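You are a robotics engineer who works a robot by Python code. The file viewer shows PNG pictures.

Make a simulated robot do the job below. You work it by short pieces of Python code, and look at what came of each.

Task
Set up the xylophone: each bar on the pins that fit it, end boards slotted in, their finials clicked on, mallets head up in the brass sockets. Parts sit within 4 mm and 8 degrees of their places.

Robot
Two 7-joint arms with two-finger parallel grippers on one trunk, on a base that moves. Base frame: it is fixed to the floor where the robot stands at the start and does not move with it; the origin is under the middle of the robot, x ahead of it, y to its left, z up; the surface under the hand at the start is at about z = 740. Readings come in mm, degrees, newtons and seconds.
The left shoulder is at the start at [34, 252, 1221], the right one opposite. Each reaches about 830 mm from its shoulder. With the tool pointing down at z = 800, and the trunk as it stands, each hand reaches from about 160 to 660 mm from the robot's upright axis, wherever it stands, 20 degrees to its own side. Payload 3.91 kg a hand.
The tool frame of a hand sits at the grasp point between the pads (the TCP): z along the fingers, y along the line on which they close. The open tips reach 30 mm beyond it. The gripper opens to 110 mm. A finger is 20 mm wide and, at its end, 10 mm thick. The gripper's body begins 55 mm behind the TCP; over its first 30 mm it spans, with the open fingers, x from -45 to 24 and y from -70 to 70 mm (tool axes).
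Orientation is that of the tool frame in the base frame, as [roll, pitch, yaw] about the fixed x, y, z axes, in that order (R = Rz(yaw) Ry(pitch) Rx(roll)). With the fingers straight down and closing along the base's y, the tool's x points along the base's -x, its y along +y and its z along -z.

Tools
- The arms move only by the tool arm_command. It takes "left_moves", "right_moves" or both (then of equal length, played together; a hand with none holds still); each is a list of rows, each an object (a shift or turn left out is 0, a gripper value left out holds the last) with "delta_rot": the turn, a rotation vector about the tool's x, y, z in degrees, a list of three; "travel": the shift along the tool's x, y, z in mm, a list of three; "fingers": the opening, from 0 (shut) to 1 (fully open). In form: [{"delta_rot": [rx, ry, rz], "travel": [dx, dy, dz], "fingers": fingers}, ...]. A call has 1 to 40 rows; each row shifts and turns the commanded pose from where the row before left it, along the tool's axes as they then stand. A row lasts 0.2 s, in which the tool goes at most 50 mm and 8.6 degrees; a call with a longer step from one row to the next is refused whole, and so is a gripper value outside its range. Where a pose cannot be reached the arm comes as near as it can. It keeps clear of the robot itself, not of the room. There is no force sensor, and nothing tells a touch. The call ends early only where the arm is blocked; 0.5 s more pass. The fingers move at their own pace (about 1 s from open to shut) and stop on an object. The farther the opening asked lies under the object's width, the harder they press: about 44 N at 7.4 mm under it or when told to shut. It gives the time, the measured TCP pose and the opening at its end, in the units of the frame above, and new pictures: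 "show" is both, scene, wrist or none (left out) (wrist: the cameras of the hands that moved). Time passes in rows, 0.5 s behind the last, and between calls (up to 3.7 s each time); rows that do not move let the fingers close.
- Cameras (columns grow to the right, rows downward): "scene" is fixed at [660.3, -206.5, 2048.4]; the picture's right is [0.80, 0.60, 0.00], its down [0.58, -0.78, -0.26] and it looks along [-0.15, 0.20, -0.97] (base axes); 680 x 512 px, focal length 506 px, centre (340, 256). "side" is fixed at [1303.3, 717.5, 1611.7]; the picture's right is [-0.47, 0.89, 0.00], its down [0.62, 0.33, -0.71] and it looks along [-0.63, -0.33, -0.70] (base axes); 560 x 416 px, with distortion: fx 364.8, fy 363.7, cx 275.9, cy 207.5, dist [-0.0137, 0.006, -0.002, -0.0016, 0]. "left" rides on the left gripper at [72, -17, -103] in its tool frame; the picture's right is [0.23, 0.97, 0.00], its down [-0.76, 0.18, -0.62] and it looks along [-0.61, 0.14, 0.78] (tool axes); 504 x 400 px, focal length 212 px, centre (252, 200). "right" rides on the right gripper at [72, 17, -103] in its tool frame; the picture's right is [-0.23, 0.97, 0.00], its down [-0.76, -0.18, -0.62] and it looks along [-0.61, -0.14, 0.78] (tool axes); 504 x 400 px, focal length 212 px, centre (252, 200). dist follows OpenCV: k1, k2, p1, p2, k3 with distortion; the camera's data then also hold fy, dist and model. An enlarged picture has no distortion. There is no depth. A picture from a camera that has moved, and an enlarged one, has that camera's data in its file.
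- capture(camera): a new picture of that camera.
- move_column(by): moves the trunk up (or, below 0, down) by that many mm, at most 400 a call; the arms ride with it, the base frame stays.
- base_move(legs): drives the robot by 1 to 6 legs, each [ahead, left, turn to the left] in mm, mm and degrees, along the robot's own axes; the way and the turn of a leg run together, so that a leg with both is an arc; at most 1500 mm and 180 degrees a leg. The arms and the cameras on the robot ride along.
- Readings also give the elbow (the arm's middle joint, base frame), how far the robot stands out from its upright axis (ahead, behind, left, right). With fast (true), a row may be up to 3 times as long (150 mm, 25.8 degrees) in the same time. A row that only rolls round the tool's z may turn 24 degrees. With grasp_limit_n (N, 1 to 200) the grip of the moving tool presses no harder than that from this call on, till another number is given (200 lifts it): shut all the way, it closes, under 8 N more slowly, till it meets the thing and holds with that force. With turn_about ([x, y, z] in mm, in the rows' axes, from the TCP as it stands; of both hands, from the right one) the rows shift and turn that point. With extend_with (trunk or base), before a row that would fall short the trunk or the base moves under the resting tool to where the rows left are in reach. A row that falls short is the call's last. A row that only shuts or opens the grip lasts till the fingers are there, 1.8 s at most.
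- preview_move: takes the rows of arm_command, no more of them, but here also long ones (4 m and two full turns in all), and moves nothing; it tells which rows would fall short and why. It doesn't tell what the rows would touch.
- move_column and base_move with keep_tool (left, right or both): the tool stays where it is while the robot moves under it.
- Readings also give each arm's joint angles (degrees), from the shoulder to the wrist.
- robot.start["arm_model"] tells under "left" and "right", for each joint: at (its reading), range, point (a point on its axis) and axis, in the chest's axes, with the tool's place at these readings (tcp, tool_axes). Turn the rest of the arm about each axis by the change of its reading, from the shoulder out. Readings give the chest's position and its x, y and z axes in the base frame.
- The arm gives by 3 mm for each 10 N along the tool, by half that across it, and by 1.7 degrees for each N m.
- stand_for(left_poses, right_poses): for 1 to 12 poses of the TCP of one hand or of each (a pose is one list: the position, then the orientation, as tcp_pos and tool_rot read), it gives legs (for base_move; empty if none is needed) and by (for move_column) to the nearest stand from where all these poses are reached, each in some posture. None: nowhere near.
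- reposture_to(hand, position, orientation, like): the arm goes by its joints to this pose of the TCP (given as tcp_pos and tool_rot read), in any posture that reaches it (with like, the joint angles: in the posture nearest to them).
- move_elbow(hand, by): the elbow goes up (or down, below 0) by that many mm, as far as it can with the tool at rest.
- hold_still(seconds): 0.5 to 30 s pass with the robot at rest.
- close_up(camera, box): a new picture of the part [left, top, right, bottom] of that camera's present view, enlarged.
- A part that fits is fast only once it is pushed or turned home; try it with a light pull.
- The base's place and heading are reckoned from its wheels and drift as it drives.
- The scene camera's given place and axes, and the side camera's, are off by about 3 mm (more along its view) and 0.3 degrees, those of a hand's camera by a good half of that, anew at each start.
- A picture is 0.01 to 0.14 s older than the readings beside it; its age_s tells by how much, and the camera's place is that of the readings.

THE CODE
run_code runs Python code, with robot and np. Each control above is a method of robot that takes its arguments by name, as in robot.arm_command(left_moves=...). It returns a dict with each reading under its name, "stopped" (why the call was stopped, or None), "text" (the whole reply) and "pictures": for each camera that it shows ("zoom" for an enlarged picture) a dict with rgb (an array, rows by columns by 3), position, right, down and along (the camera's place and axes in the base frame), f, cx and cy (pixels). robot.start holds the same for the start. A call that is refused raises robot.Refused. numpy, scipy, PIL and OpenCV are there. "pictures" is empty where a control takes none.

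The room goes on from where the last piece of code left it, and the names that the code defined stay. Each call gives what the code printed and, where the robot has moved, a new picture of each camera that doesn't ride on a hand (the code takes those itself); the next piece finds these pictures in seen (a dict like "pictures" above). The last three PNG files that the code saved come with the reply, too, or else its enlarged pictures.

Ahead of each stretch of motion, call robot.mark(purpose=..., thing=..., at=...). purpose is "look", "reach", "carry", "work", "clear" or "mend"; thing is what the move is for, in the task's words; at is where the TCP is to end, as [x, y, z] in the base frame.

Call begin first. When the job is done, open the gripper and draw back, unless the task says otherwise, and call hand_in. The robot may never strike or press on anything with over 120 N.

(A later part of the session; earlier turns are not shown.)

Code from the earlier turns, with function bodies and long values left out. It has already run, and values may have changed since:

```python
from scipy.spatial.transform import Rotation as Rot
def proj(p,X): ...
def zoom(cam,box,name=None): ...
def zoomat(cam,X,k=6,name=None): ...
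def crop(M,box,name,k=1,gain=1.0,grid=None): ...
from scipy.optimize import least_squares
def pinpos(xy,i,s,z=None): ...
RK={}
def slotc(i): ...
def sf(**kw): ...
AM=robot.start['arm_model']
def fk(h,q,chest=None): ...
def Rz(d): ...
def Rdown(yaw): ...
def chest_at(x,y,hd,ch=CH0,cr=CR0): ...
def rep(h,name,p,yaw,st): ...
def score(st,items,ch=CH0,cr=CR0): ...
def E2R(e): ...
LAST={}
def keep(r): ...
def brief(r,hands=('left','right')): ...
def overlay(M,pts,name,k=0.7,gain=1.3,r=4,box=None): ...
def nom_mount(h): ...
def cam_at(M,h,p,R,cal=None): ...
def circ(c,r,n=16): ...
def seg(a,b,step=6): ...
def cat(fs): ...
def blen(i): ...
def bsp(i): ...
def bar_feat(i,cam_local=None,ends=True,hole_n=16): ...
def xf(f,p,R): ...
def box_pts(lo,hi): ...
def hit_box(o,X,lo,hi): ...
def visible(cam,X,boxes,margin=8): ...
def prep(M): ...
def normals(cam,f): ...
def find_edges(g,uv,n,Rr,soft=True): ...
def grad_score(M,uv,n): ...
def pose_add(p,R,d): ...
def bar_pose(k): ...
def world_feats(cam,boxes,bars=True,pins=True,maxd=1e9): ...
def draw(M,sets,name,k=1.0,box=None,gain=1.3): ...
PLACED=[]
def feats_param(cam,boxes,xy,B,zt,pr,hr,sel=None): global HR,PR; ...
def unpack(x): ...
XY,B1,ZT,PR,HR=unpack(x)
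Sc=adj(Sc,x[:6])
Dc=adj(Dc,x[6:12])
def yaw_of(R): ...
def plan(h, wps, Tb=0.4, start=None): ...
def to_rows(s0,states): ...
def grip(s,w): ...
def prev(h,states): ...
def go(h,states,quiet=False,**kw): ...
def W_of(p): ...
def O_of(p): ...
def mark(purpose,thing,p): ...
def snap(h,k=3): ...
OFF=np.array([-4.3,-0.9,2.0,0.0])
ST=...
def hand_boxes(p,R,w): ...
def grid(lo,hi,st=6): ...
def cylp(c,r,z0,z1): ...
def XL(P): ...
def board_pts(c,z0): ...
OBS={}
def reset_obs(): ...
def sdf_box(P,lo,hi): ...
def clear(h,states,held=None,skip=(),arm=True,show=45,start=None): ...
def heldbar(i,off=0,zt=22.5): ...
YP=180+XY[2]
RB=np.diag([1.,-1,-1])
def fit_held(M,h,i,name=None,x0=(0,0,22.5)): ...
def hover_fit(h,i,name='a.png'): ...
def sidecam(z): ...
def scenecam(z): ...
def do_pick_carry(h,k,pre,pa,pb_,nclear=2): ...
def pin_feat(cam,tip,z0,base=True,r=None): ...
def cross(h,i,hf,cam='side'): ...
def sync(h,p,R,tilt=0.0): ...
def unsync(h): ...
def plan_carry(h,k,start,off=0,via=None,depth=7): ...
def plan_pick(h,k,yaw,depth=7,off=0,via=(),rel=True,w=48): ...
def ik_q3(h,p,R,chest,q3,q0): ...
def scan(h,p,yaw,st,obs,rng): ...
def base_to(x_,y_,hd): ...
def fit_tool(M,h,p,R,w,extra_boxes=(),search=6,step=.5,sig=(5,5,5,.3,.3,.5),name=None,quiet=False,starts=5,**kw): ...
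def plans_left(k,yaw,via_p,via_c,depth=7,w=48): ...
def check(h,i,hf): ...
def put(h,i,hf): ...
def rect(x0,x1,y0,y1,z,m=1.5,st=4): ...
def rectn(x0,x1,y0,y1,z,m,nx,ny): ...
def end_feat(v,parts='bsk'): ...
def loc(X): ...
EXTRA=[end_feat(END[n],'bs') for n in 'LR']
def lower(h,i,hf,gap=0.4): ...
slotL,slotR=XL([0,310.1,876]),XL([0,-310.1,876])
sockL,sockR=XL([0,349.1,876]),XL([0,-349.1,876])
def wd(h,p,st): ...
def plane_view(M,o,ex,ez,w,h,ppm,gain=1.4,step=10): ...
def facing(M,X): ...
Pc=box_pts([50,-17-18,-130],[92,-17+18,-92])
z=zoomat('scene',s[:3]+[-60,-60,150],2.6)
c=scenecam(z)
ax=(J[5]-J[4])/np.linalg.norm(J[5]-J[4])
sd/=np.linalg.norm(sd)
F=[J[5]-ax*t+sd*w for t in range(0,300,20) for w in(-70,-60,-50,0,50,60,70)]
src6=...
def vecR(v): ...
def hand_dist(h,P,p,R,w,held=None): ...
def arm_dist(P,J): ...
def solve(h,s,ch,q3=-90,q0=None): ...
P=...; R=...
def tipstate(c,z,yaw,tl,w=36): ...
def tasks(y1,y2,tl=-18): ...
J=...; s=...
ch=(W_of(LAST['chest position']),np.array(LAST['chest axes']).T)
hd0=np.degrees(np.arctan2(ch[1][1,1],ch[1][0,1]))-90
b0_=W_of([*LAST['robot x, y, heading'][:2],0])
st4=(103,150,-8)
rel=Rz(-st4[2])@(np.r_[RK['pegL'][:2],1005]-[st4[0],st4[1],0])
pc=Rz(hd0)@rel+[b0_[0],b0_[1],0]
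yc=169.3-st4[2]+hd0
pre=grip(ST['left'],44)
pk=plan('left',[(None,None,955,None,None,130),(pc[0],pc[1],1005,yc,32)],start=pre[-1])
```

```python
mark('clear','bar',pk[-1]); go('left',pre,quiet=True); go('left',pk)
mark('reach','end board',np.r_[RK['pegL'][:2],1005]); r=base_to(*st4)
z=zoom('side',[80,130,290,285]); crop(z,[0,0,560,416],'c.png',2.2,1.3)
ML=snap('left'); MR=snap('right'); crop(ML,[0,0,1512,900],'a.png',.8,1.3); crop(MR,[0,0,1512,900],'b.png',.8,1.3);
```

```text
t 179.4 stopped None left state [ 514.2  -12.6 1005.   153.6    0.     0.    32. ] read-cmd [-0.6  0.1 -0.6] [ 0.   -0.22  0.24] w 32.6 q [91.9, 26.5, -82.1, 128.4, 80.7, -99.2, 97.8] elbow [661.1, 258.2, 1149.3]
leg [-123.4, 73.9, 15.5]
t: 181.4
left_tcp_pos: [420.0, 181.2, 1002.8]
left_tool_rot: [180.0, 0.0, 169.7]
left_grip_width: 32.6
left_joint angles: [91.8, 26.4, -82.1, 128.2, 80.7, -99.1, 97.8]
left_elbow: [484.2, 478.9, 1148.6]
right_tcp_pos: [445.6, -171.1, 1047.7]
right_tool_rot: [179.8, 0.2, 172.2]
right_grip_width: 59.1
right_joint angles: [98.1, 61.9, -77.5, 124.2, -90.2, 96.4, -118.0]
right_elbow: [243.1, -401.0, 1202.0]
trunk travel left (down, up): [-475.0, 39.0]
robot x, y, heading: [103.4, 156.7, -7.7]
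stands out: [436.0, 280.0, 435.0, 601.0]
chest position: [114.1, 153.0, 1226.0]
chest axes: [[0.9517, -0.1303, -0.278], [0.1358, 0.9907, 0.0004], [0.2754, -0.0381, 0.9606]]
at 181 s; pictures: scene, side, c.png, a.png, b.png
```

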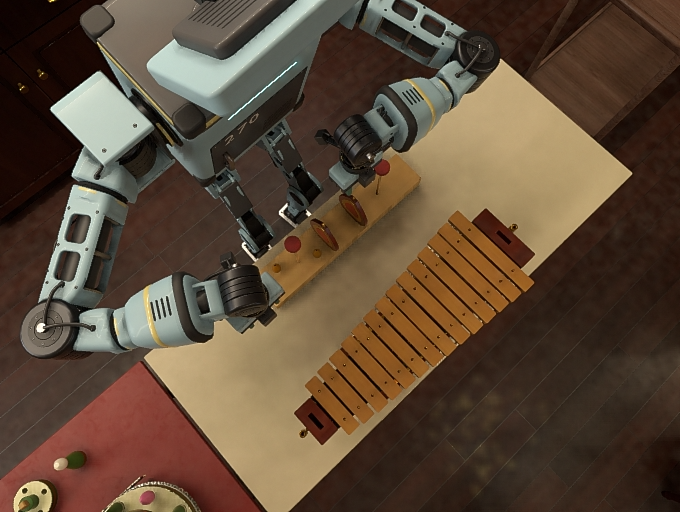

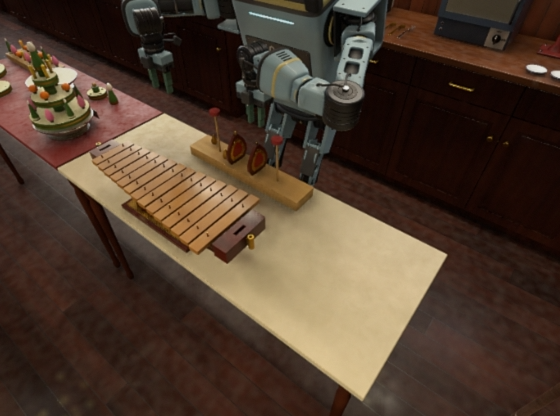

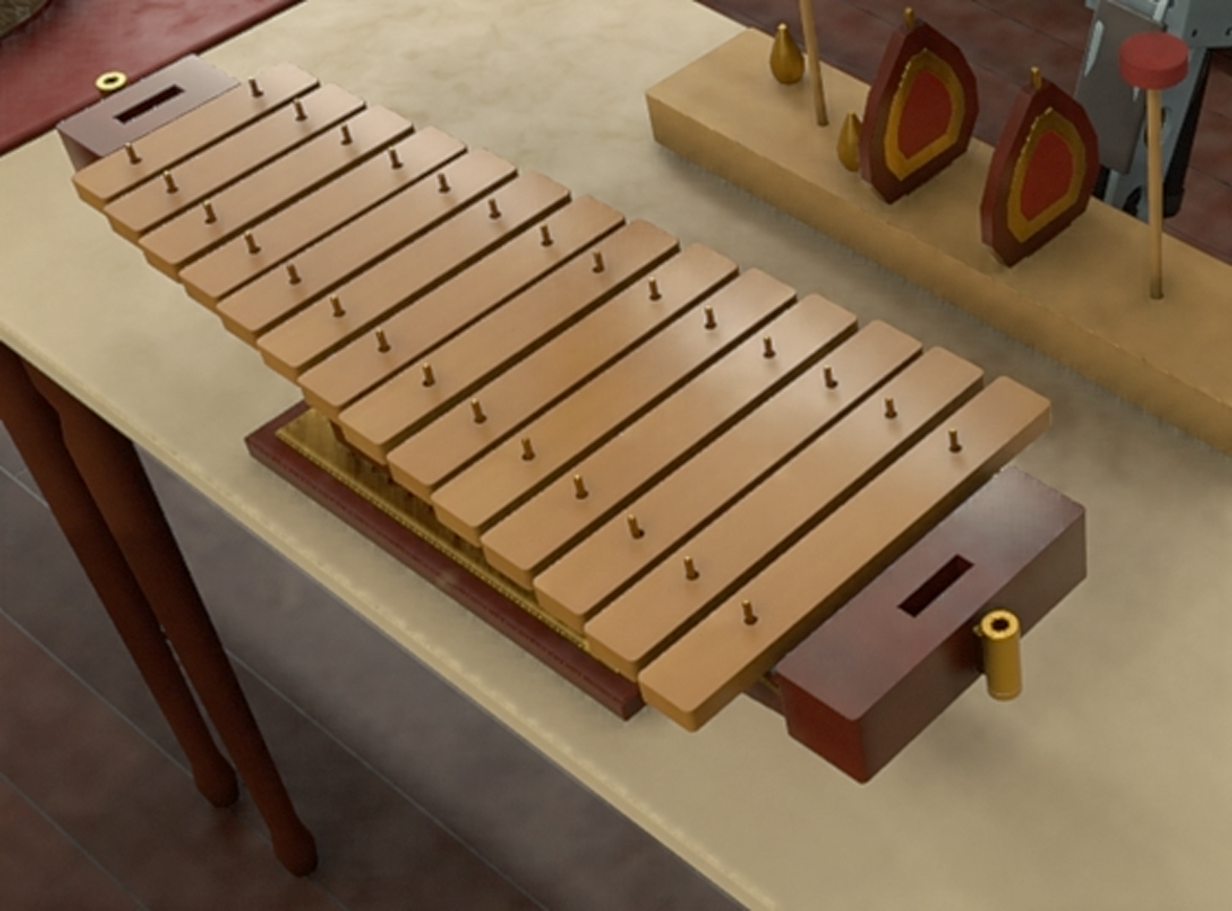

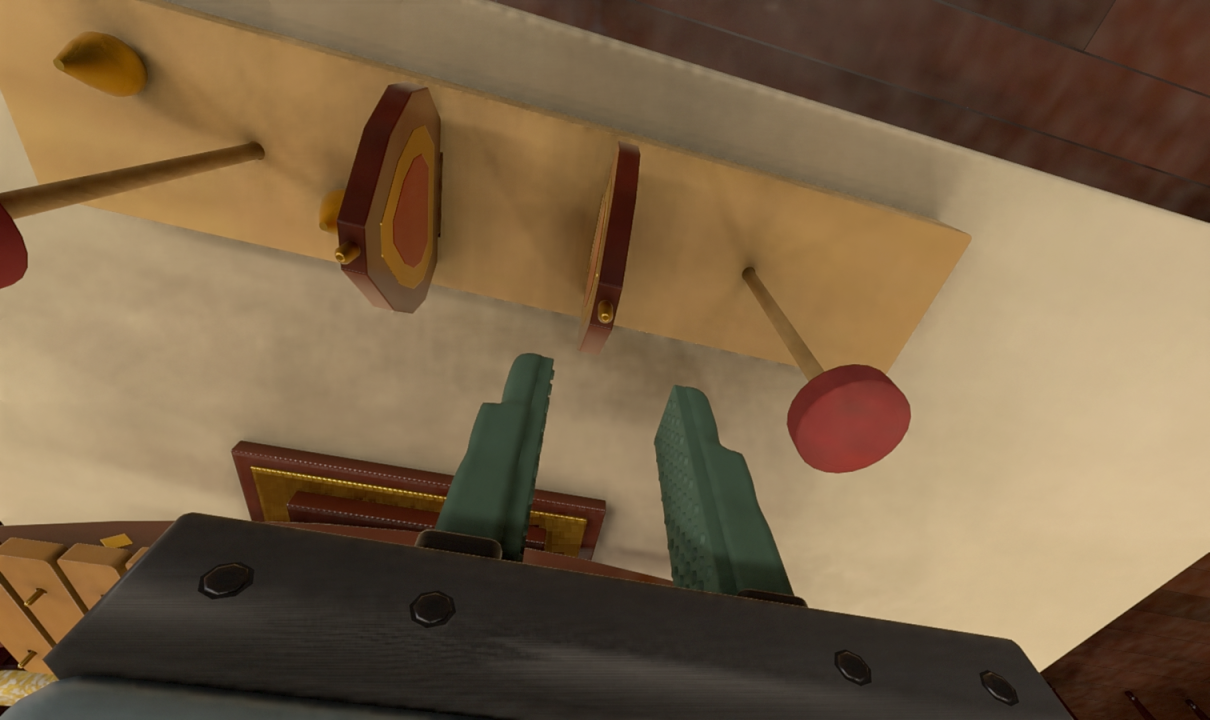

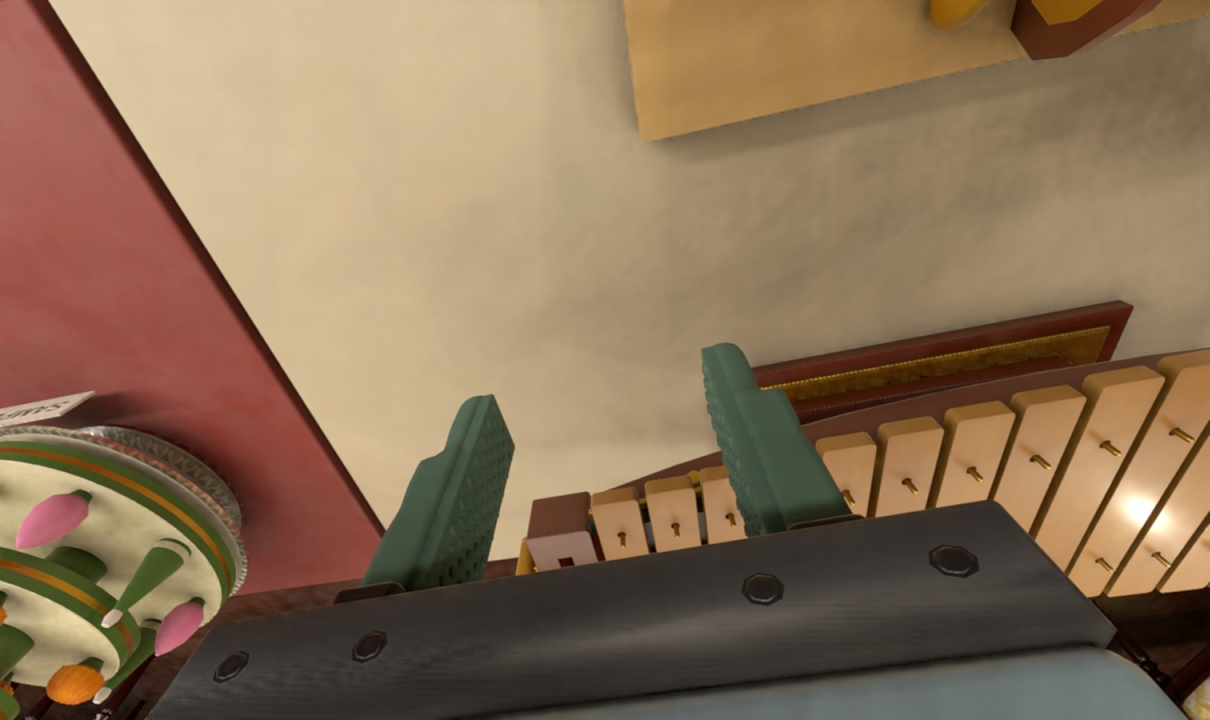

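```python
src7=r'''
def nseg(a,b,n,m=.12):
    a=np.asarray(a,float);b=np.asarray(b,float); t=np.linspace(m,1-m,n); return a+t[:,None]*(b-a),np.tile((b-a)/np.linalg.norm(b-a),(n,1))
def poly(v):
    h=[(v[0],0),(v[1],v[5]),(v[2],v[6]),(v[3],v[7]),(v[4],v[8])]; return np.array(h+[(-a,b) for a,b in h[::-1]])
NE=[7,7,8,10,4,10,8,7,7,14]
def board_feat(v,cl,tenon=None,peg=True):
    V=poly(v); t=v[9]/2; sg=1 if cl[1]>0 else -1; fs=[]; V0=poly(BV)
    def E(V,j,y,n): a,b=V[j],V[(j+1)%10]; return nseg([a[0],y,a[1]],[b[0],y,b[1]],n)
    graz=abs(cl[1])/np.linalg.norm(cl-[0,0,50])
    for j in range(10):
        a,b=V0[j],V0[(j+1)%10]; nr=np.array([b[1]-a[1],a[0]-b[0]]); nr/=np.linalg.norm(nr); fac=np.dot(nr,cl[[0,2]]-a)/np.linalg.norm(cl-[a[0],0,a[1]])
        if (graz>.2 or fac>.08) and j!=9: fs.append(E(V,j,sg*t,NE[j]))
        if fac>.08: fs.append(E(V,j,-sg*t,NE[j]))
        if graz>.2:
            for s_,dz,dy in((v[10],v[11],v[14]),(v[12],v[13],v[15])): fs.append(E(V*s_+[0,dz],j,sg*(t+dy),max(3,int(NE[j]*.7))))
    if graz>.2:
        for s_ in(1,-1): fs.append(nseg([s_*23,sg*t,0],[s_*v[0],sg*t,0],4))
        if tenon is not None:
            w,L=tenon[:2]; ty=sg*tenon[2]; fs+=[nseg([-w,ty,-L],[w,ty,-L],10),nseg([-sg*0-np.sign(cl[0])*w,ty,-L],[-np.sign(cl[0])*w,ty,0],6,.2)]
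    if peg:
        d=np.array([0,0,BV[8]])-cl; e=np.r_[d[:2],0]/np.linalg.norm(d[:2]); s=np.array([-e[1],e[0],0])
        for a in(1,-1): fs.append(nseg(np.array([0,0,v[8]+1])+a*v[16]*s,np.array([0,0,v[8]+9.5])+a*v[16]*s,5))
    return cat(fs)
def fit_generic(views,featfn,x0,sig,radii=(6,4,3,2.5),ret=False):
    # featfn(x,j,xref)-> (camera, features); views: list of pictures with occluder boxes
    x=np.array(x0,float); x0=x.copy(); sig=np.array(sig,float)
    for Rr in radii:
        ms=[];xr=x.copy()
        for j,(M,bx) in enumerate(views):
            c,f=featfn(x,j,xr); ok=visible(c,f[0],bx(x) if callable(bx) else bx); uv,n=normals(c,f); e,k2=find_edges(prep(M),uv,n,Rr); ms.append((e,n,ok&k2))
        def fun(x,parts=False):
            r=[]
            for j,(e,n,ok) in enumerate(ms): c,f=featfn(x,j,xr); r.append(((proj(c,f[0])-e)*n).sum(1)[ok])
            if parts: return r
            return np.r_[np.concatenate(r),.6*(x-x0)/sig]
        s=least_squares(fun,x,loss='soft_l1',f_scale=.5,x_scale=np.minimum(sig,1)); x=s.x
    r=fun(x,True); info=' '.join('[n%d med%.2f in%.2f]'%(len(a),np.median(np.abs(a)),np.mean(np.abs(a)<1)) for a in r if len(a))
    sd=np.sqrt(np.diag(np.linalg.inv(s.jac.T@s.jac)))*.5
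    return x,sd,info,[m[2] for m in ms]
def P6R(x,p0,R0): return pose_add(np.asarray(p0,float),R0,x)
def loc_cam(c,p,R): return R.T@(c['position']-p)
'''
open('lib7.py','w').write(src7); exec(src7)
BV=np.array([36,50,49,36,9,24,50,79,110.5,10,.72,12.5,.5,23.5,.4,.6,2.9])
b0={n:(np.r_[RK['peg'+n][:2],781.3],Rz(-10.7)) for n in 'LR'}
cams=[Sc,Dc]
def ff(x,j,xr):
    fs=[]
    for k,n in enumerate('LR'):
        p,R=P6R(x[17+6*k:23+6*k],*b0[n]); cl=loc_cam(cams[j],*b0[n]); fs.append(xf(board_feat(x[:17],cl),p,R))
    return cams[j],cat(fs)
x_,sd,info,_=fit_generic([(Sc,[]),(Dc,[])],ff,np.r_[BV,np.zeros(12)],np.r_[[3]*9,1,.05,3,.05,3,.5,.5,.3,[3,3,3,2,2,2]*2])
print(x_,info); BV=x_[:17].copy(); BRD={n:P6R(x_[17+6*k:23+6*k],*b0[n]) for k,n in enumerate('LR')}
for n in 'LR': print(n,BRD[n][0],Rot.from_matrix(BRD[n][1]).as_euler('xyz',degrees=True))
for j,nm in enumerate(('a.png','b.png')):
    c,f=ff(x_,j,x_); uv=proj(c,f[0]); draw(c,[(uv,(0,255,255))],nm,3.2,[*(uv.min(0)-15),*(uv.max(0)+15)])
```

```text
[ 35.94  49.83  48.98  36.05   8.86  25.19  49.31  79.22 111.43  10.04   0.73  13.66   0.5   25.14   0.54   0.51   2.61   0.6    0.14  -0.22   0.01
  -0.24   0.01   0.6   -0.08  -0.44  -0.13  -0.21  -0.12] [n341 med0.18 in0.99] [n451 med0.26 in0.93]
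L [420.1  179.06 781.08] [  0.06  -0.23 -10.69]
R [401.55  80.59 780.86] [ -0.08  -0.23 -10.82]
at 181 s; pictures: a.png, b.png
```

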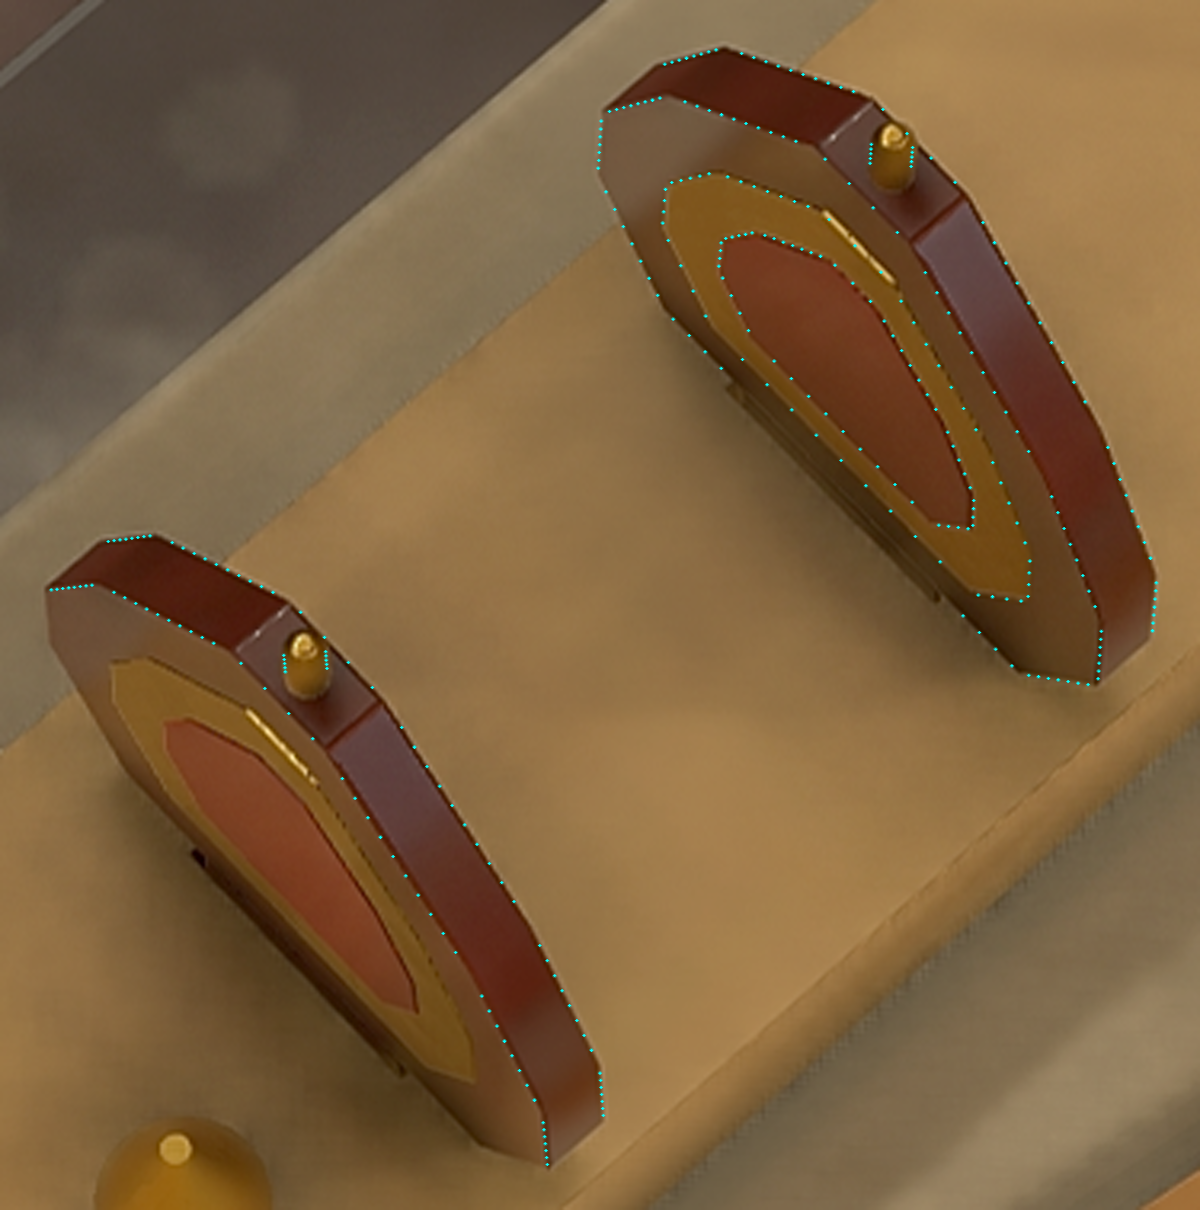

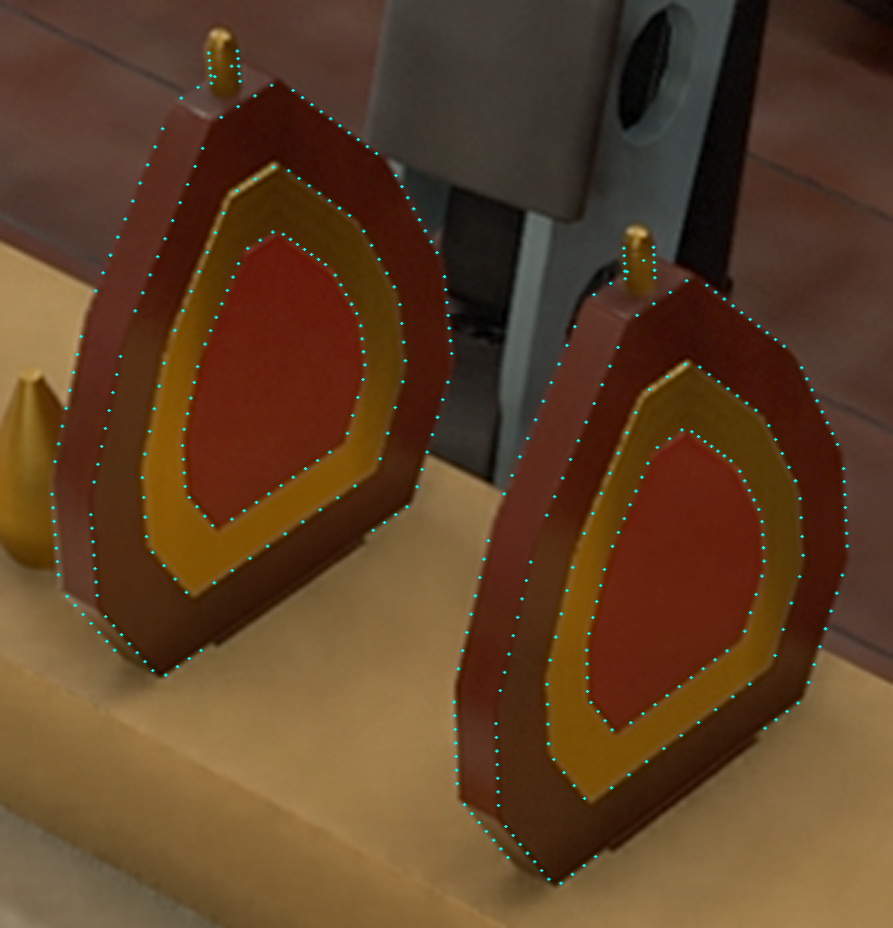

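```python
src8=r'''
def rev_feat(prof,cl,nper=None):
    # silhouette samples of a solid of revolution; prof: list of (z,r); cl: camera in its frame
    fs=[]; a0=np.arctan2(cl[1],cl[0]); dh=np.hypot(cl[0],cl[1])
    for k,((z0,r0),(z1,r1)) in enumerate(zip(prof[:-1],prof[1:])):
        m=(r1-r0)/(z1-z0); c=(r0+m*(cl[2]-z0))/dh
        if abs(c)>.97: continue
        for sg in(1,-1):
            a=a0+sg*np.arccos(c); u=np.array([np.cos(a),np.sin(a),0]); fs.append(nseg(u*r0+[0,0,z0],u*r1+[0,0,z1],(nper or [4]*99)[k]))
    return cat(fs)
def arc(r,z,a0,half,n):
    a=a0+np.radians(np.linspace(-half,half,n)); return np.c_[r*np.cos(a),r*np.sin(a),a*0+z],np.c_[-np.sin(a),np.cos(a),0*a]
def mallet_feat(v,cl,stick=165,tip=False):
    # origin: centre of the head's top; v: head radius, head thickness, stick radius
    a0=np.arctan2(cl[1],cl[0]); el=np.hypot(cl[0],cl[1])/abs(cl[2]); fs=[arc(v[0],0,a0+np.pi,80,16)]
    fs.append(arc(v[0],-v[1],a0,70,14))
    if el>.3: fs.append(rev_feat([(-v[1],v[0]),(0,v[0])],cl,[3]))
    z0=-min(stick-30,v[1]+(v[0]+3)/max(el,.05)*1.25)
    fs.append(rev_feat([(-stick,v[2]),(z0,v[2])],cl,[22]))
    return cat(fs)
FZ=[0,5,10,15,22,30,40]
def finial_feat(v,cl):
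    a0=np.arctan2(cl[1],cl[0]); el=np.hypot(cl[0],cl[1])/abs(cl[2]-15)
    fs=[rev_feat(list(zip(FZ,v[:7])),cl,[3,3,3,4,4,5]),arc(v[6],40,a0+np.pi,180,8)]
    # lowest ring that makes the near outline, and ring that makes the far outline
    rr=np.array(FV[:7]);zz=np.array(FZ); k=np.argmax(rr-zz*el); fs.append(arc(v[k],FZ[k],a0,25,7))
    k=np.argmax(rr+zz*el)
    if k<6: fs.append(arc(v[k],FZ[k],a0+np.pi,35,7))
    return cat(fs)
def rack_feat(v,cl):
    x0,y0,yaw,z,hx,hy=v; f=rectn(-hx,hx,-hy,hy,z,6,8,40); return xf(f,np.array([x0,y0,0]),Rz(yaw))
'''
open('lib8.py','w').write(src8); exec(src8)
rv0=np.array([412.5,129.5,-10.6,780.4,50,260])
def ffr(x,j,xr): return cams[j],rack_feat(x,None)
occ=[(BRD[n][0],BRD[n][1],[-53,-8,0],[53,8,125]) for n in 'LR']+[(np.r_[RK[n][:2],780],np.eye(3),[-22,-22,0],[22,22,178]) for n in('malL_top','malR_top')]
RV,sd,info,_=fit_generic([(Sc,occ),(Dc,occ)],ffr,rv0,[5,5,2,3,5,5],radii=(8,5,3,2.5)); print('rack',RV,info)
m0={n:(RK['mal%s_top'%n],Rot.align_vectors([RK['mal%s_top'%n]-RK['mal%s_base'%n]],[[0,0,1]])[0].as_matrix()) for n in 'LR'}
def ffm(x,j,xr): return cams[j],cat([xf(mallet_feat(x[:3],loc_cam(cams[j],*m0[n])),*P6R(x[3+6*k:9+6*k],*m0[n])) for k,n in enumerate('LR')])
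x_,sd,info,_=fit_generic([(Sc,[]),(Dc,[])],ffm,np.r_[19,14,3.8,np.zeros(12)],np.r_[2,2,1,[3,3,3,1,1,.01]*2]); MV=x_[:3].copy(); MAL={n:P6R(x_[3+6*k:9+6*k],*m0[n]) for k,n in enumerate('LR')}; print('mallet',MV,info,[(MAL[n][0],MAL[n][1][:,2]*57.3) for n in 'LR']); xm=x_
FV=np.array([8,10.5,11.5,11.5,9.3,6.3,2.2]); f0={n:np.r_[RK[n][:2],780.5] for n in('fin1','fin2')}
def fff(x,j,xr): return cams[j],cat([xf(finial_feat(x[:7],cams[j]['position']-f0[n]),f0[n]+np.r_[x[7+2*k:9+2*k],x[11]],np.eye(3)) for k,n in enumerate(f0)])
cams=[Sc,Dc]; x_,sd,info,_=fit_generic([(Sc,[]),(Dc,occ[:2])],fff,np.r_[FV,np.zeros(5)],np.r_[[1]*7,[2]*5],radii=(4,3,2.5)); FV=x_[:7].copy(); FIN={n:f0[n]+np.r_[x_[7+2*k:9+2*k],x_[11]] for k,n in enumerate(f0)}; print('finial',FV,FIN,info)
for j,nm in enumerate(('a.png','b.png')):
    c=cams[j]; uv=np.vstack([proj(c,fff(x_,j,x_)[1][0]),proj(c,ffm(xm,j,xm)[1][0]),proj(c,rack_feat(RV,0)[0])]); draw(c,[(uv,(0,255,255))],nm,1.4 if j==0 else 1.8,[*(uv.min(0)-15),*(uv.max(0)+15)])
```

```text
rack [410.32 129.74 -10.64 780.26  49.79 260.28] [n74 med0.17 in1.00] [n63 med0.25 in1.00]
mallet [18.84 12.27  3.53] [n142 med0.15 in0.98] [n160 med0.24 in0.99] [(array([436.8 , 264.97, 954.01]), array([ 0.13, -0.76, 57.29])), (array([384.86, -10.31, 954.14]), array([ 0.13, -0.7 , 57.3 ]))]
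finial [ 8.58 10.94 11.77 11.7   8.99  6.09  1.96] {'fin1': array([351.71, -57.37, 780.6 ]), 'fin2': array([411.06,  36.23, 780.6 ])} [n68 med0.24 in0.96] [n79 med0.14 in1.00]
at 181 s; pictures: a.png, b.png
```

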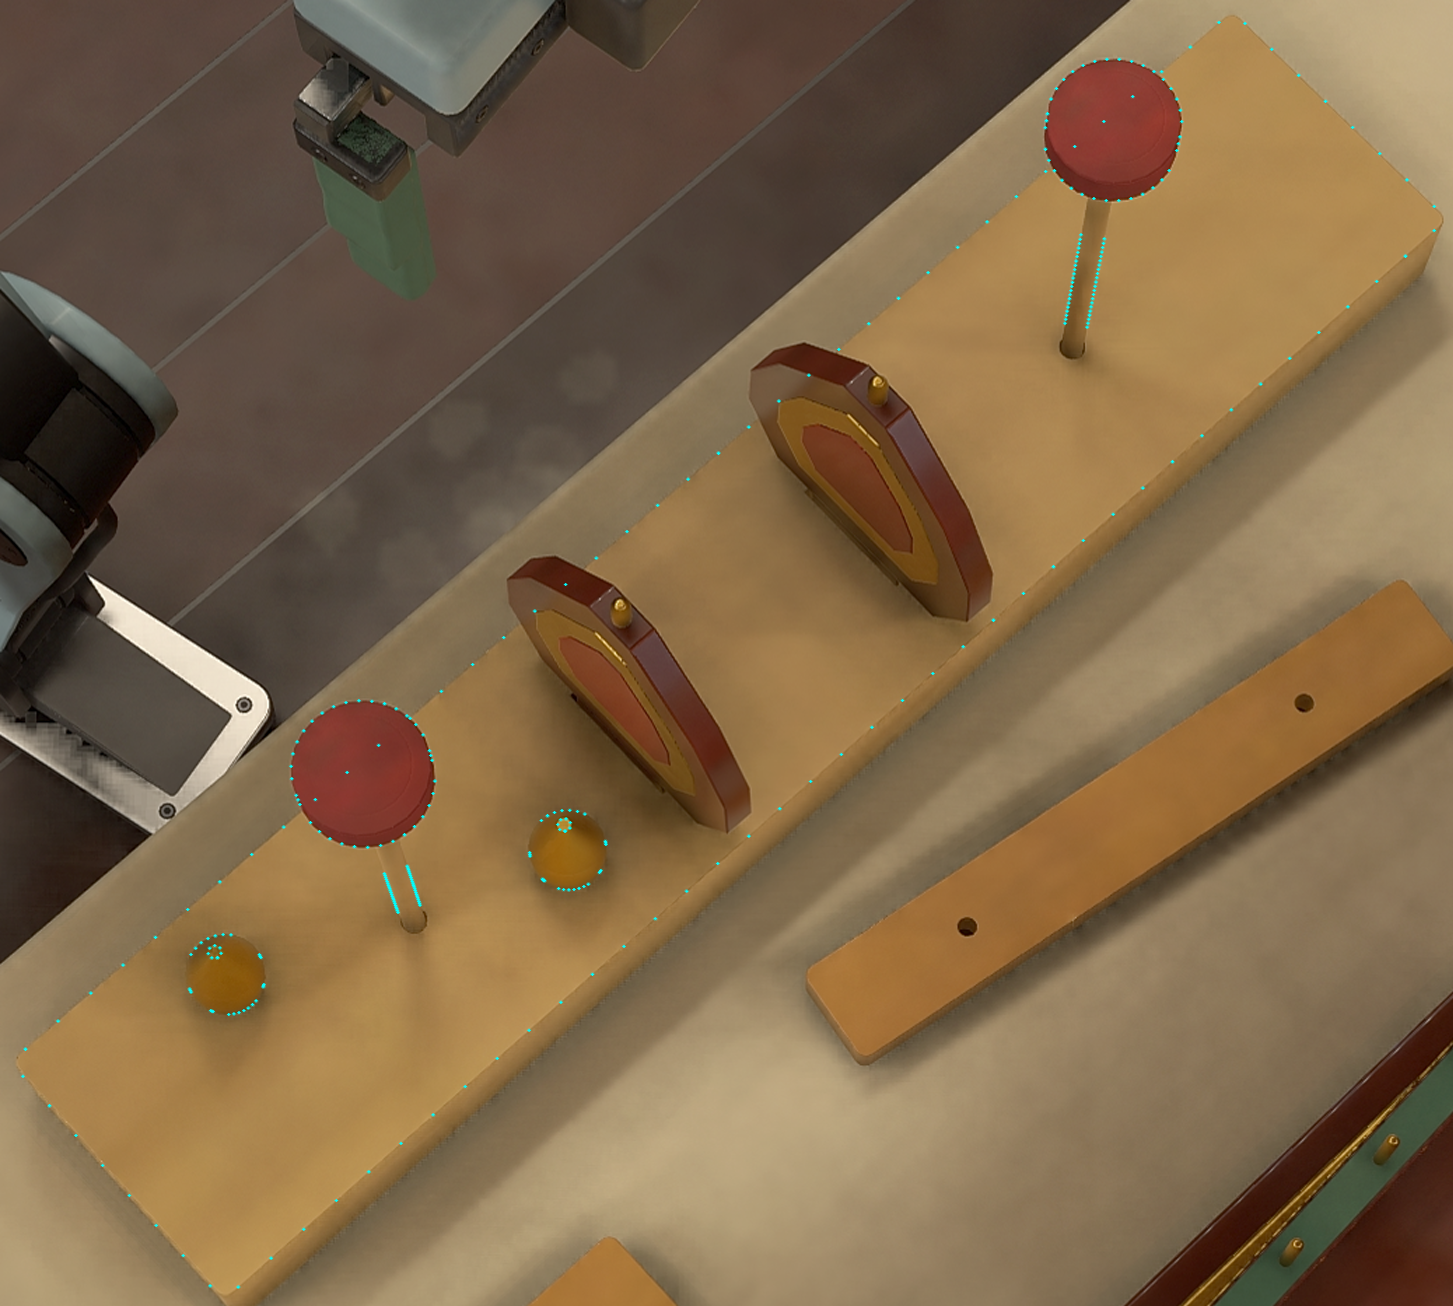

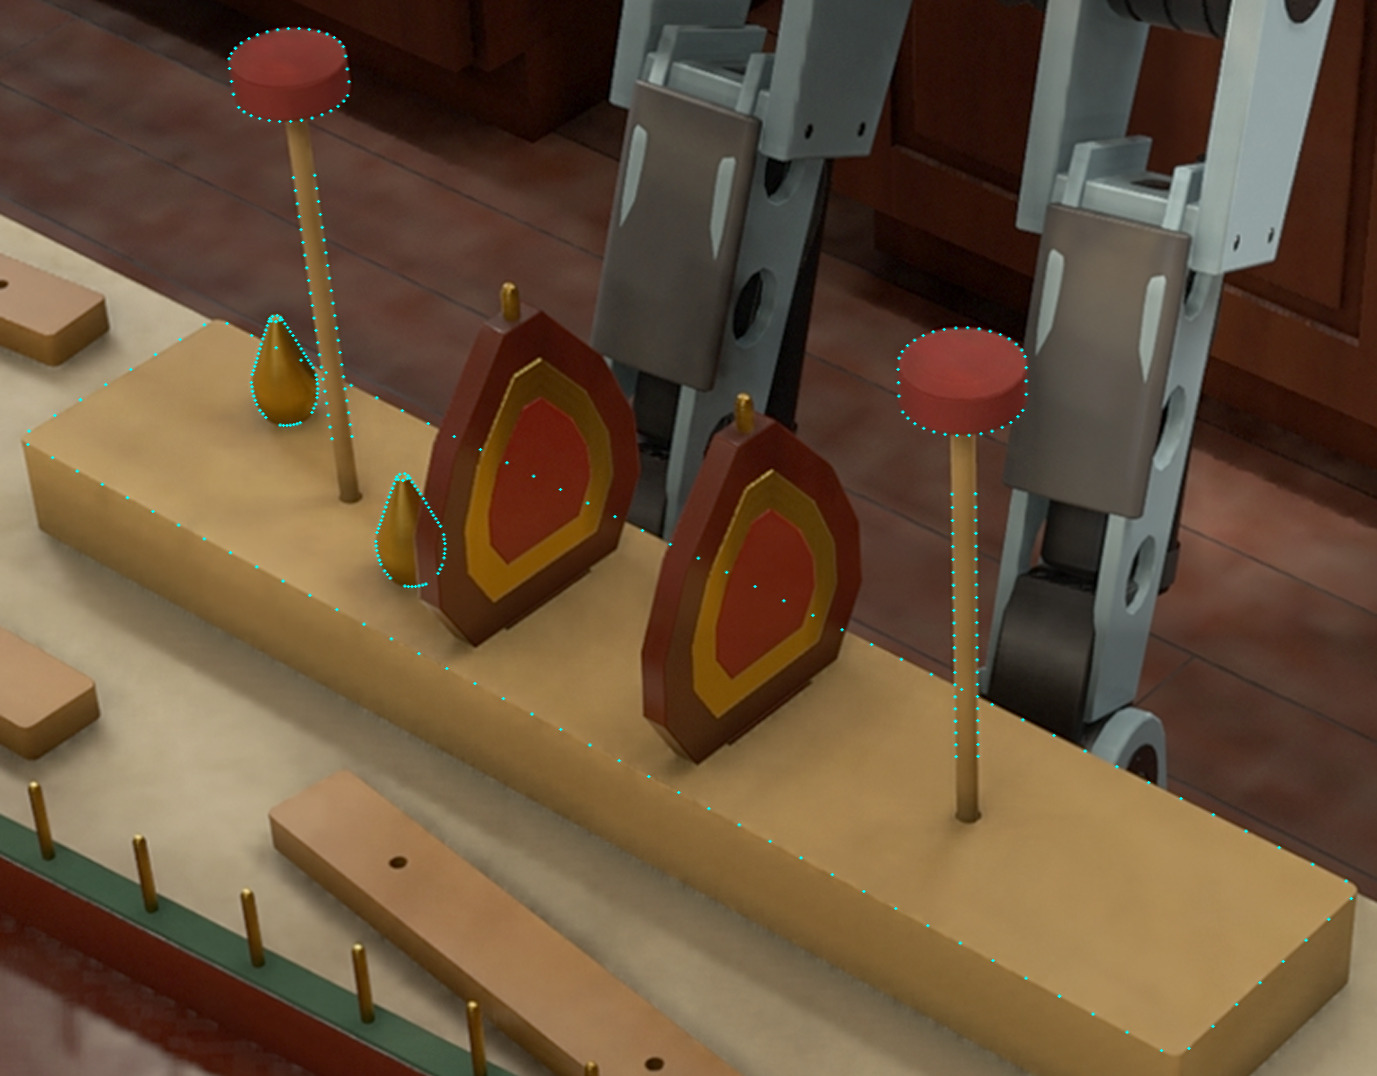

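```python
src9=r'''
def item_feat(kind,cl):
    return board_feat(BV,cl) if kind=='b' else mallet_feat(MV,cl,stick=150) if kind=='m' else finial_feat(FV,cl)
def item_boxes(kind,p,R):
    if kind=='b': return [(p,R,[-w,-6.5,z0],[w,6.5,z1]) for w,z0,z1 in((51,0,70),(40,70,90),(28,90,113),(4,113,125))]
    if kind=='m': return [(p,R,[-20,-20,-14],[20,20,1]),(p,R,[-5,-5,-200],[5,5,-14])]
    return [(p,R,[-12.5,-12.5,0],[12.5,12.5,25]),(p,R,[-8,-8,25],[8,8,41])]
def world_feats(cam,boxes,bars=True,pins=True,maxd=1e9,rack=True):
    bx=list(boxes); ib={n:item_boxes(*v) for n,v in ITEMS.items()}; allb=[b for v in ib.values() for b in v]; out=[]
    for i in PLACED: bx.append((np.r_[slotc(i)[:2],XY[7]+14],Rz(XY[2]),[-blen(i)/2,-17,-14],[blen(i)/2,17,-.2]))
    fs=[pin_feat(cam,pinpos(XY,i,s),XY[7]+16,False) for i in range(14) for s in(0,1)]+EXTRA+([rack_feat(RV,0)] if rack else [])
    f=cat(fs); ok=visible(cam,f[0],bx+allb); out.append((f[0][ok],f[1][ok]))
    for n,(kind,p,R) in ITEMS.items():
        f=xf(item_feat(kind,loc_cam(cam,p,R)),p,R); ok=visible(cam,f[0],bx+[b for m,v in ib.items() if m!=n for b in v]); out.append((f[0][ok],f[1][ok]))
    f=cat(out); ok=np.linalg.norm(f[0]-cam['position'],axis=1)<maxd
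    return f[0][ok],f[1][ok]
def item_pts(kind,p,R):
    if kind=='b':
        P=np.vstack([grid([-hw,-5,z],[hw,5,z+.1],5) for z,hw in zip(np.linspace(0,111,23),np.interp(np.linspace(0,111,23),[0,25,49,79,111],[36,50,49,36,9]))]+[cylp([0,0],3,111,124)])
    elif kind=='m': P=np.vstack([cylp([0,0],3.5,-174,-13),cylp([0,0],19,-13,0),cylp([0,0],10,-1,0)])
    else: P=np.vstack([cylp([0,0],11.8,0,18),cylp([0,0],6,18,40)])
    return P@R.T+p
def clear2(h,states,held=None,skip=(),show=30,start=None,q3=None):
    S_=np.vstack([ST[h] if start is None else start,states]); n0=len(S_); S_=np.vstack([S_,(S_[1:]+S_[:-1])/2]); res={}
    obs={k:OBS[k] for k in('body','pins','rack','orn')}; obs.update({n:item_pts(*v) for n,v in ITEMS.items()})
    obs['bars']=np.vstack([grid([-blen(i)/2,-17,-1],[blen(i)/2,17,0],8)@Rz(XY[2]).T+np.r_[slotc(i)[:2],XY[7]+14] for i in PLACED])
    ch=(W_of(LAST['chest position']),np.array(LAST['chest axes']).T); oh='left' if h=='right' else 'right'; o=ST[oh]
    Jo=[ch[0]+ch[1]@a for a,_ in fk(oh,LAST[oh+'_joint angles'])[2]]
    obs['other']=np.vstack([np.vstack([grid([-46,-56,-240],[40,56,-55],20),grid([60,-35,-135],[99,35,-93],20),grid([-10,-45,-55],[10,45,30],15)])@vecR(o).T+o[:3]]+[grid(c-55,c+55,55) for c in np.linspace(Jo[5],Jo[3],6)])
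    obs['chest']=grid([-100,-165,-320],[115,165,100],15)@ch[1].T+ch[0]
    q=np.array(LAST[h+'_joint angles']); q3=q[2] if q3 is None else q3; mm=(99,0)
    for j,s in enumerate(S_):
        R=vecR(s); jj=j if j<n0 else j-n0+.5
        if j<n0:
            if j==0 and start is not None: q,m,J=solve(h,s,ch,q3)
            q,m,J=solve(h,s,ch,q3,q); mm=min(mm,(m,j))
        for n,P in obs.items():
            if n in skip: continue
            d=hand_dist(h,P,s[:3],R,max(s[6],held[4] if held else 0),held) if np.linalg.norm(P-s[:3],axis=1).min()<340 else {}
            if j<n0 and n!='chest': d['arm']=arm_dist(P,J)
            for k,v in d.items():
                if v<res.get((n,k),(1e9,))[0]: res[n,k]=(v,jj)
    print('clear(%d rows, joint margin %.0f@%d):'%(len(states),*mm),'; '.join('%s/%s %.0f@%g'%(*k,*v) for k,v in sorted(res.items(),key=lambda x:x[1][0]) if v[0]<show))
    return res
'''
open('lib9.py','w').write(src9); exec(src9)
ITEMS={'bL':('b',*BRD['L']),'bR':('b',*BRD['R']),'mL':('m',*MAL['L']),'mR':('m',*MAL['R']),'f1':('f',FIN['fin1'],np.eye(3)),'f2':('f',FIN['fin2'],np.eye(3))}
OBS['rack']=grid([-50,-260,741],[50,260,780.3],8)@Rz(RV[2]).T+[RV[0],RV[1],0]
s=ST['left']; pl,Rl_,_=fit_tool(ML,'left',s[:3],vecR(s),32.6,search=8,step=.6,name='a.png',sig=(9,9,3,.3,.3,1))
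s=ST['right']; pr,Rr_,_=fit_tool(MR,'right',s[:3],vecR(s),60,search=8,step=.6,name='b.png',sig=(9,9,3,.3,.3,1))
```

```text
tool fit d [ 1.44 -0.75 -1.37  0.11 -0.35 -0.45] n 593 of 595 med 0.28 in1px 0.93 sd [0.08 0.07 0.07 0.02 0.03 0.01] scores [10.1, 10.1, 10.1, 10.1, 10.1, 10.1]
tool fit d [-0.91 -0.68  0.17  0.02 -0.47 -0.41] n 225 of 233 med 0.36 in1px 0.79 sd [0.44 0.4  0.29 0.08 0.1  0.05] scores [10.1, 10.1, 10.1, 10.1, 10.1, 10.0]
at 181 s; pictures: a.png, b.png
```

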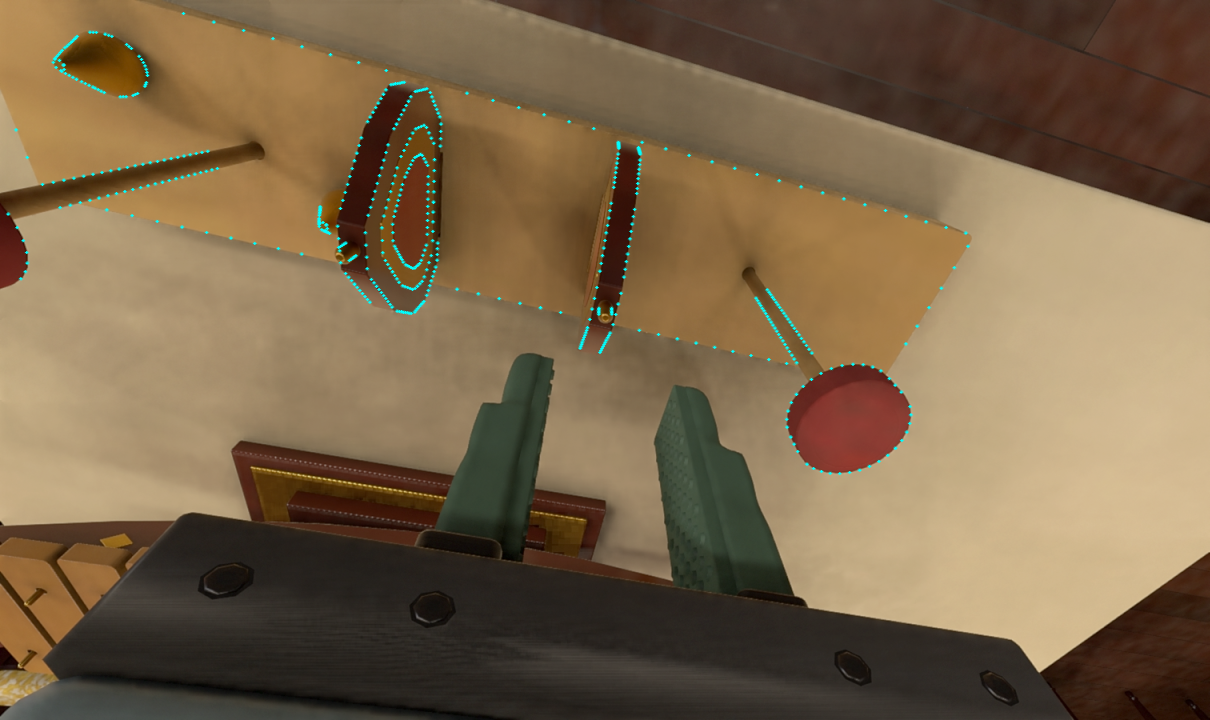

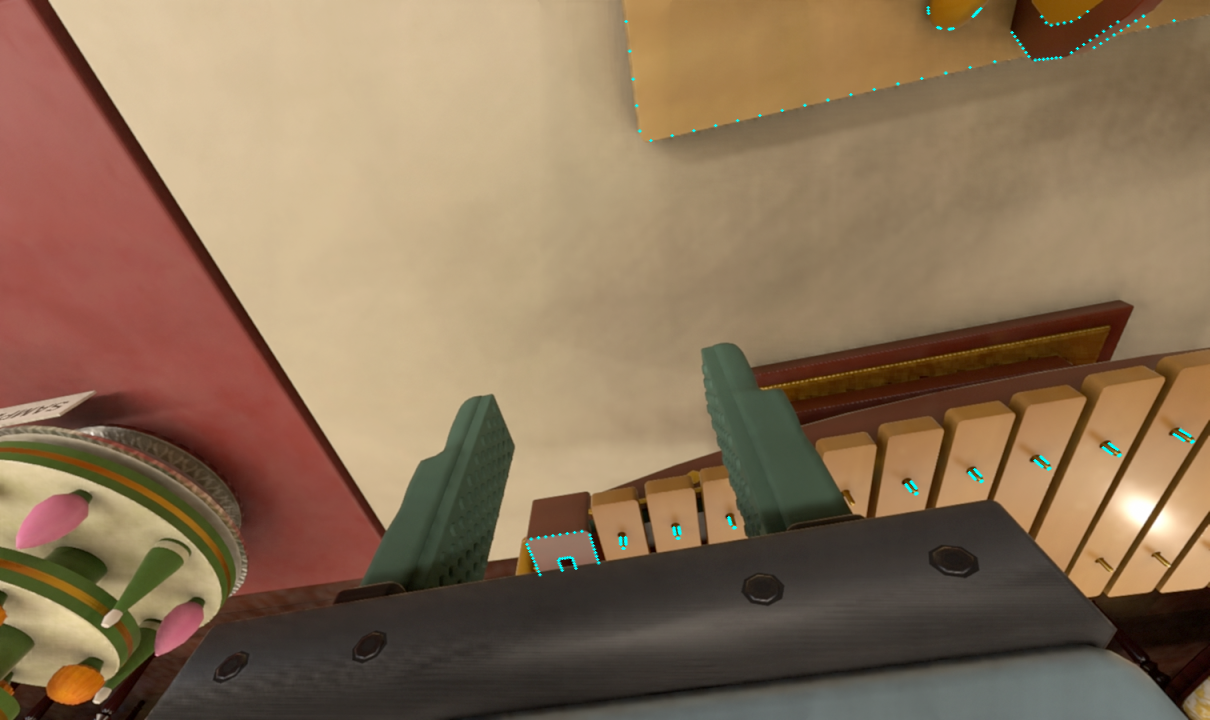

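```python
OFF[3]=-0.4; OFF[:3]=0; OFF[:3]=(pl+pr)/2-(W_of(LAST['left_tcp_pos'])+W_of(LAST['right_tcp_pos']))/2
ST['left'][:3]=pl; ST['left'][3]=yaw_of(Rl_)%360; ST['right'][:3]=pr; ST['right'][3]=yaw_of(Rr_)%360
CUM={'right':np.zeros(4),'left':np.zeros(4)}; BASEOFF={'right':np.zeros(4),'left':np.zeros(4)}; print(ST,OFF)
p,R=BRD['L']; g=p+R@[0,0,91]; yw=180+yaw_of(R)
a=plan('left',[(g[0],g[1],960,yw,30,150),(None,None,g[2],None,None,100)]); pa=np.vstack([a,a[-1:],grip(a[-1],0)])
clear2('left',pa,skip=['bL'],show=60)
HB=(np.array([0,0,91.]),RB,[-50,-5,-32],[50,5,124],10)
pb_=plan('left',[(None,None,g[2]+45,None,None,70),(g[0]+110,g[1]+5,1030,YP),(slotL[0],slotL[1],1035,YP),(None,None,1010,None,None,65)],start=pa[-1])
clear2('left',pb_,HB,skip=['bL','rack'],start=pa[-1],show=45)
r=prev('left',np.vstack([pa,pb_]))
```

```text
{'right': array([ 440.79, -172.78, 1049.77,  171.79,    0.  ,    0.  ,   60.  ]), 'left': array([ 417.54,  179.45, 1003.33,  169.25,    0.  ,    0.  ,   32.  ])} [-3.66  1.31  1.3  -0.4 ]
clear(10 rows, joint margin 15@3): mL/body 13@6; mL/arm 27@8; mL/ring 34@8; mL/fing 37@3; bR/body 47@8
clear(17 rows, joint margin 16@4): body/held 11@17; mL/body 13@0; pins/held 17@11; mL/arm 27@0; bars/held 28@9; mL/ring 34@0; mL/fing 43@5
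preview 27 every row is in reach
at 181 s; pictures: scene, side
```

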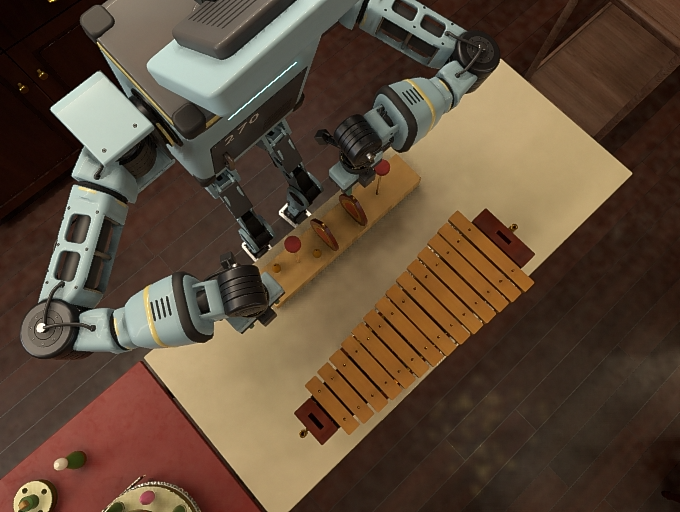

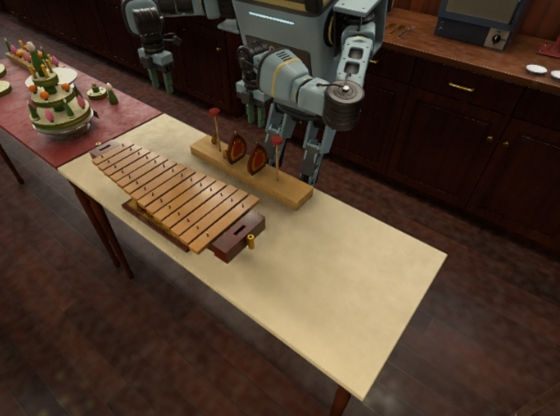

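```python
GH=98.; g=p+R@[0,0,GH]
a=plan('left',[(g[0],g[1],965,yw,30,150),(None,None,g[2],None,None,100)]); pa=np.vstack([a,a[-1:],grip(a[-1],0)])
mark('reach','end board',g); r=go('left',pa,grasp_limit_n=35)
M=snap('left'); crop(M,[0,0,1512,900],'a.png',.8,1.3)
z=zoomat('side',g+[0,0,10],4); crop(z,[0,0,560,416],'b.png',2,1.3);
```

```text
t 184.4 stopped None left state [419.7 179.  879.1 169.3   0.    0.    0. ] read-cmd [ 0.3  1.5 -0.6] [-0.22 -0.06  0.09] w 9.3 q [80.7, 27.4, -93.3, 121.0, 62.9, -88.9, 92.0] elbow [458.5, 484.9, 1089.7]
at 184 s; pictures: scene, side, a.png, b.png
```

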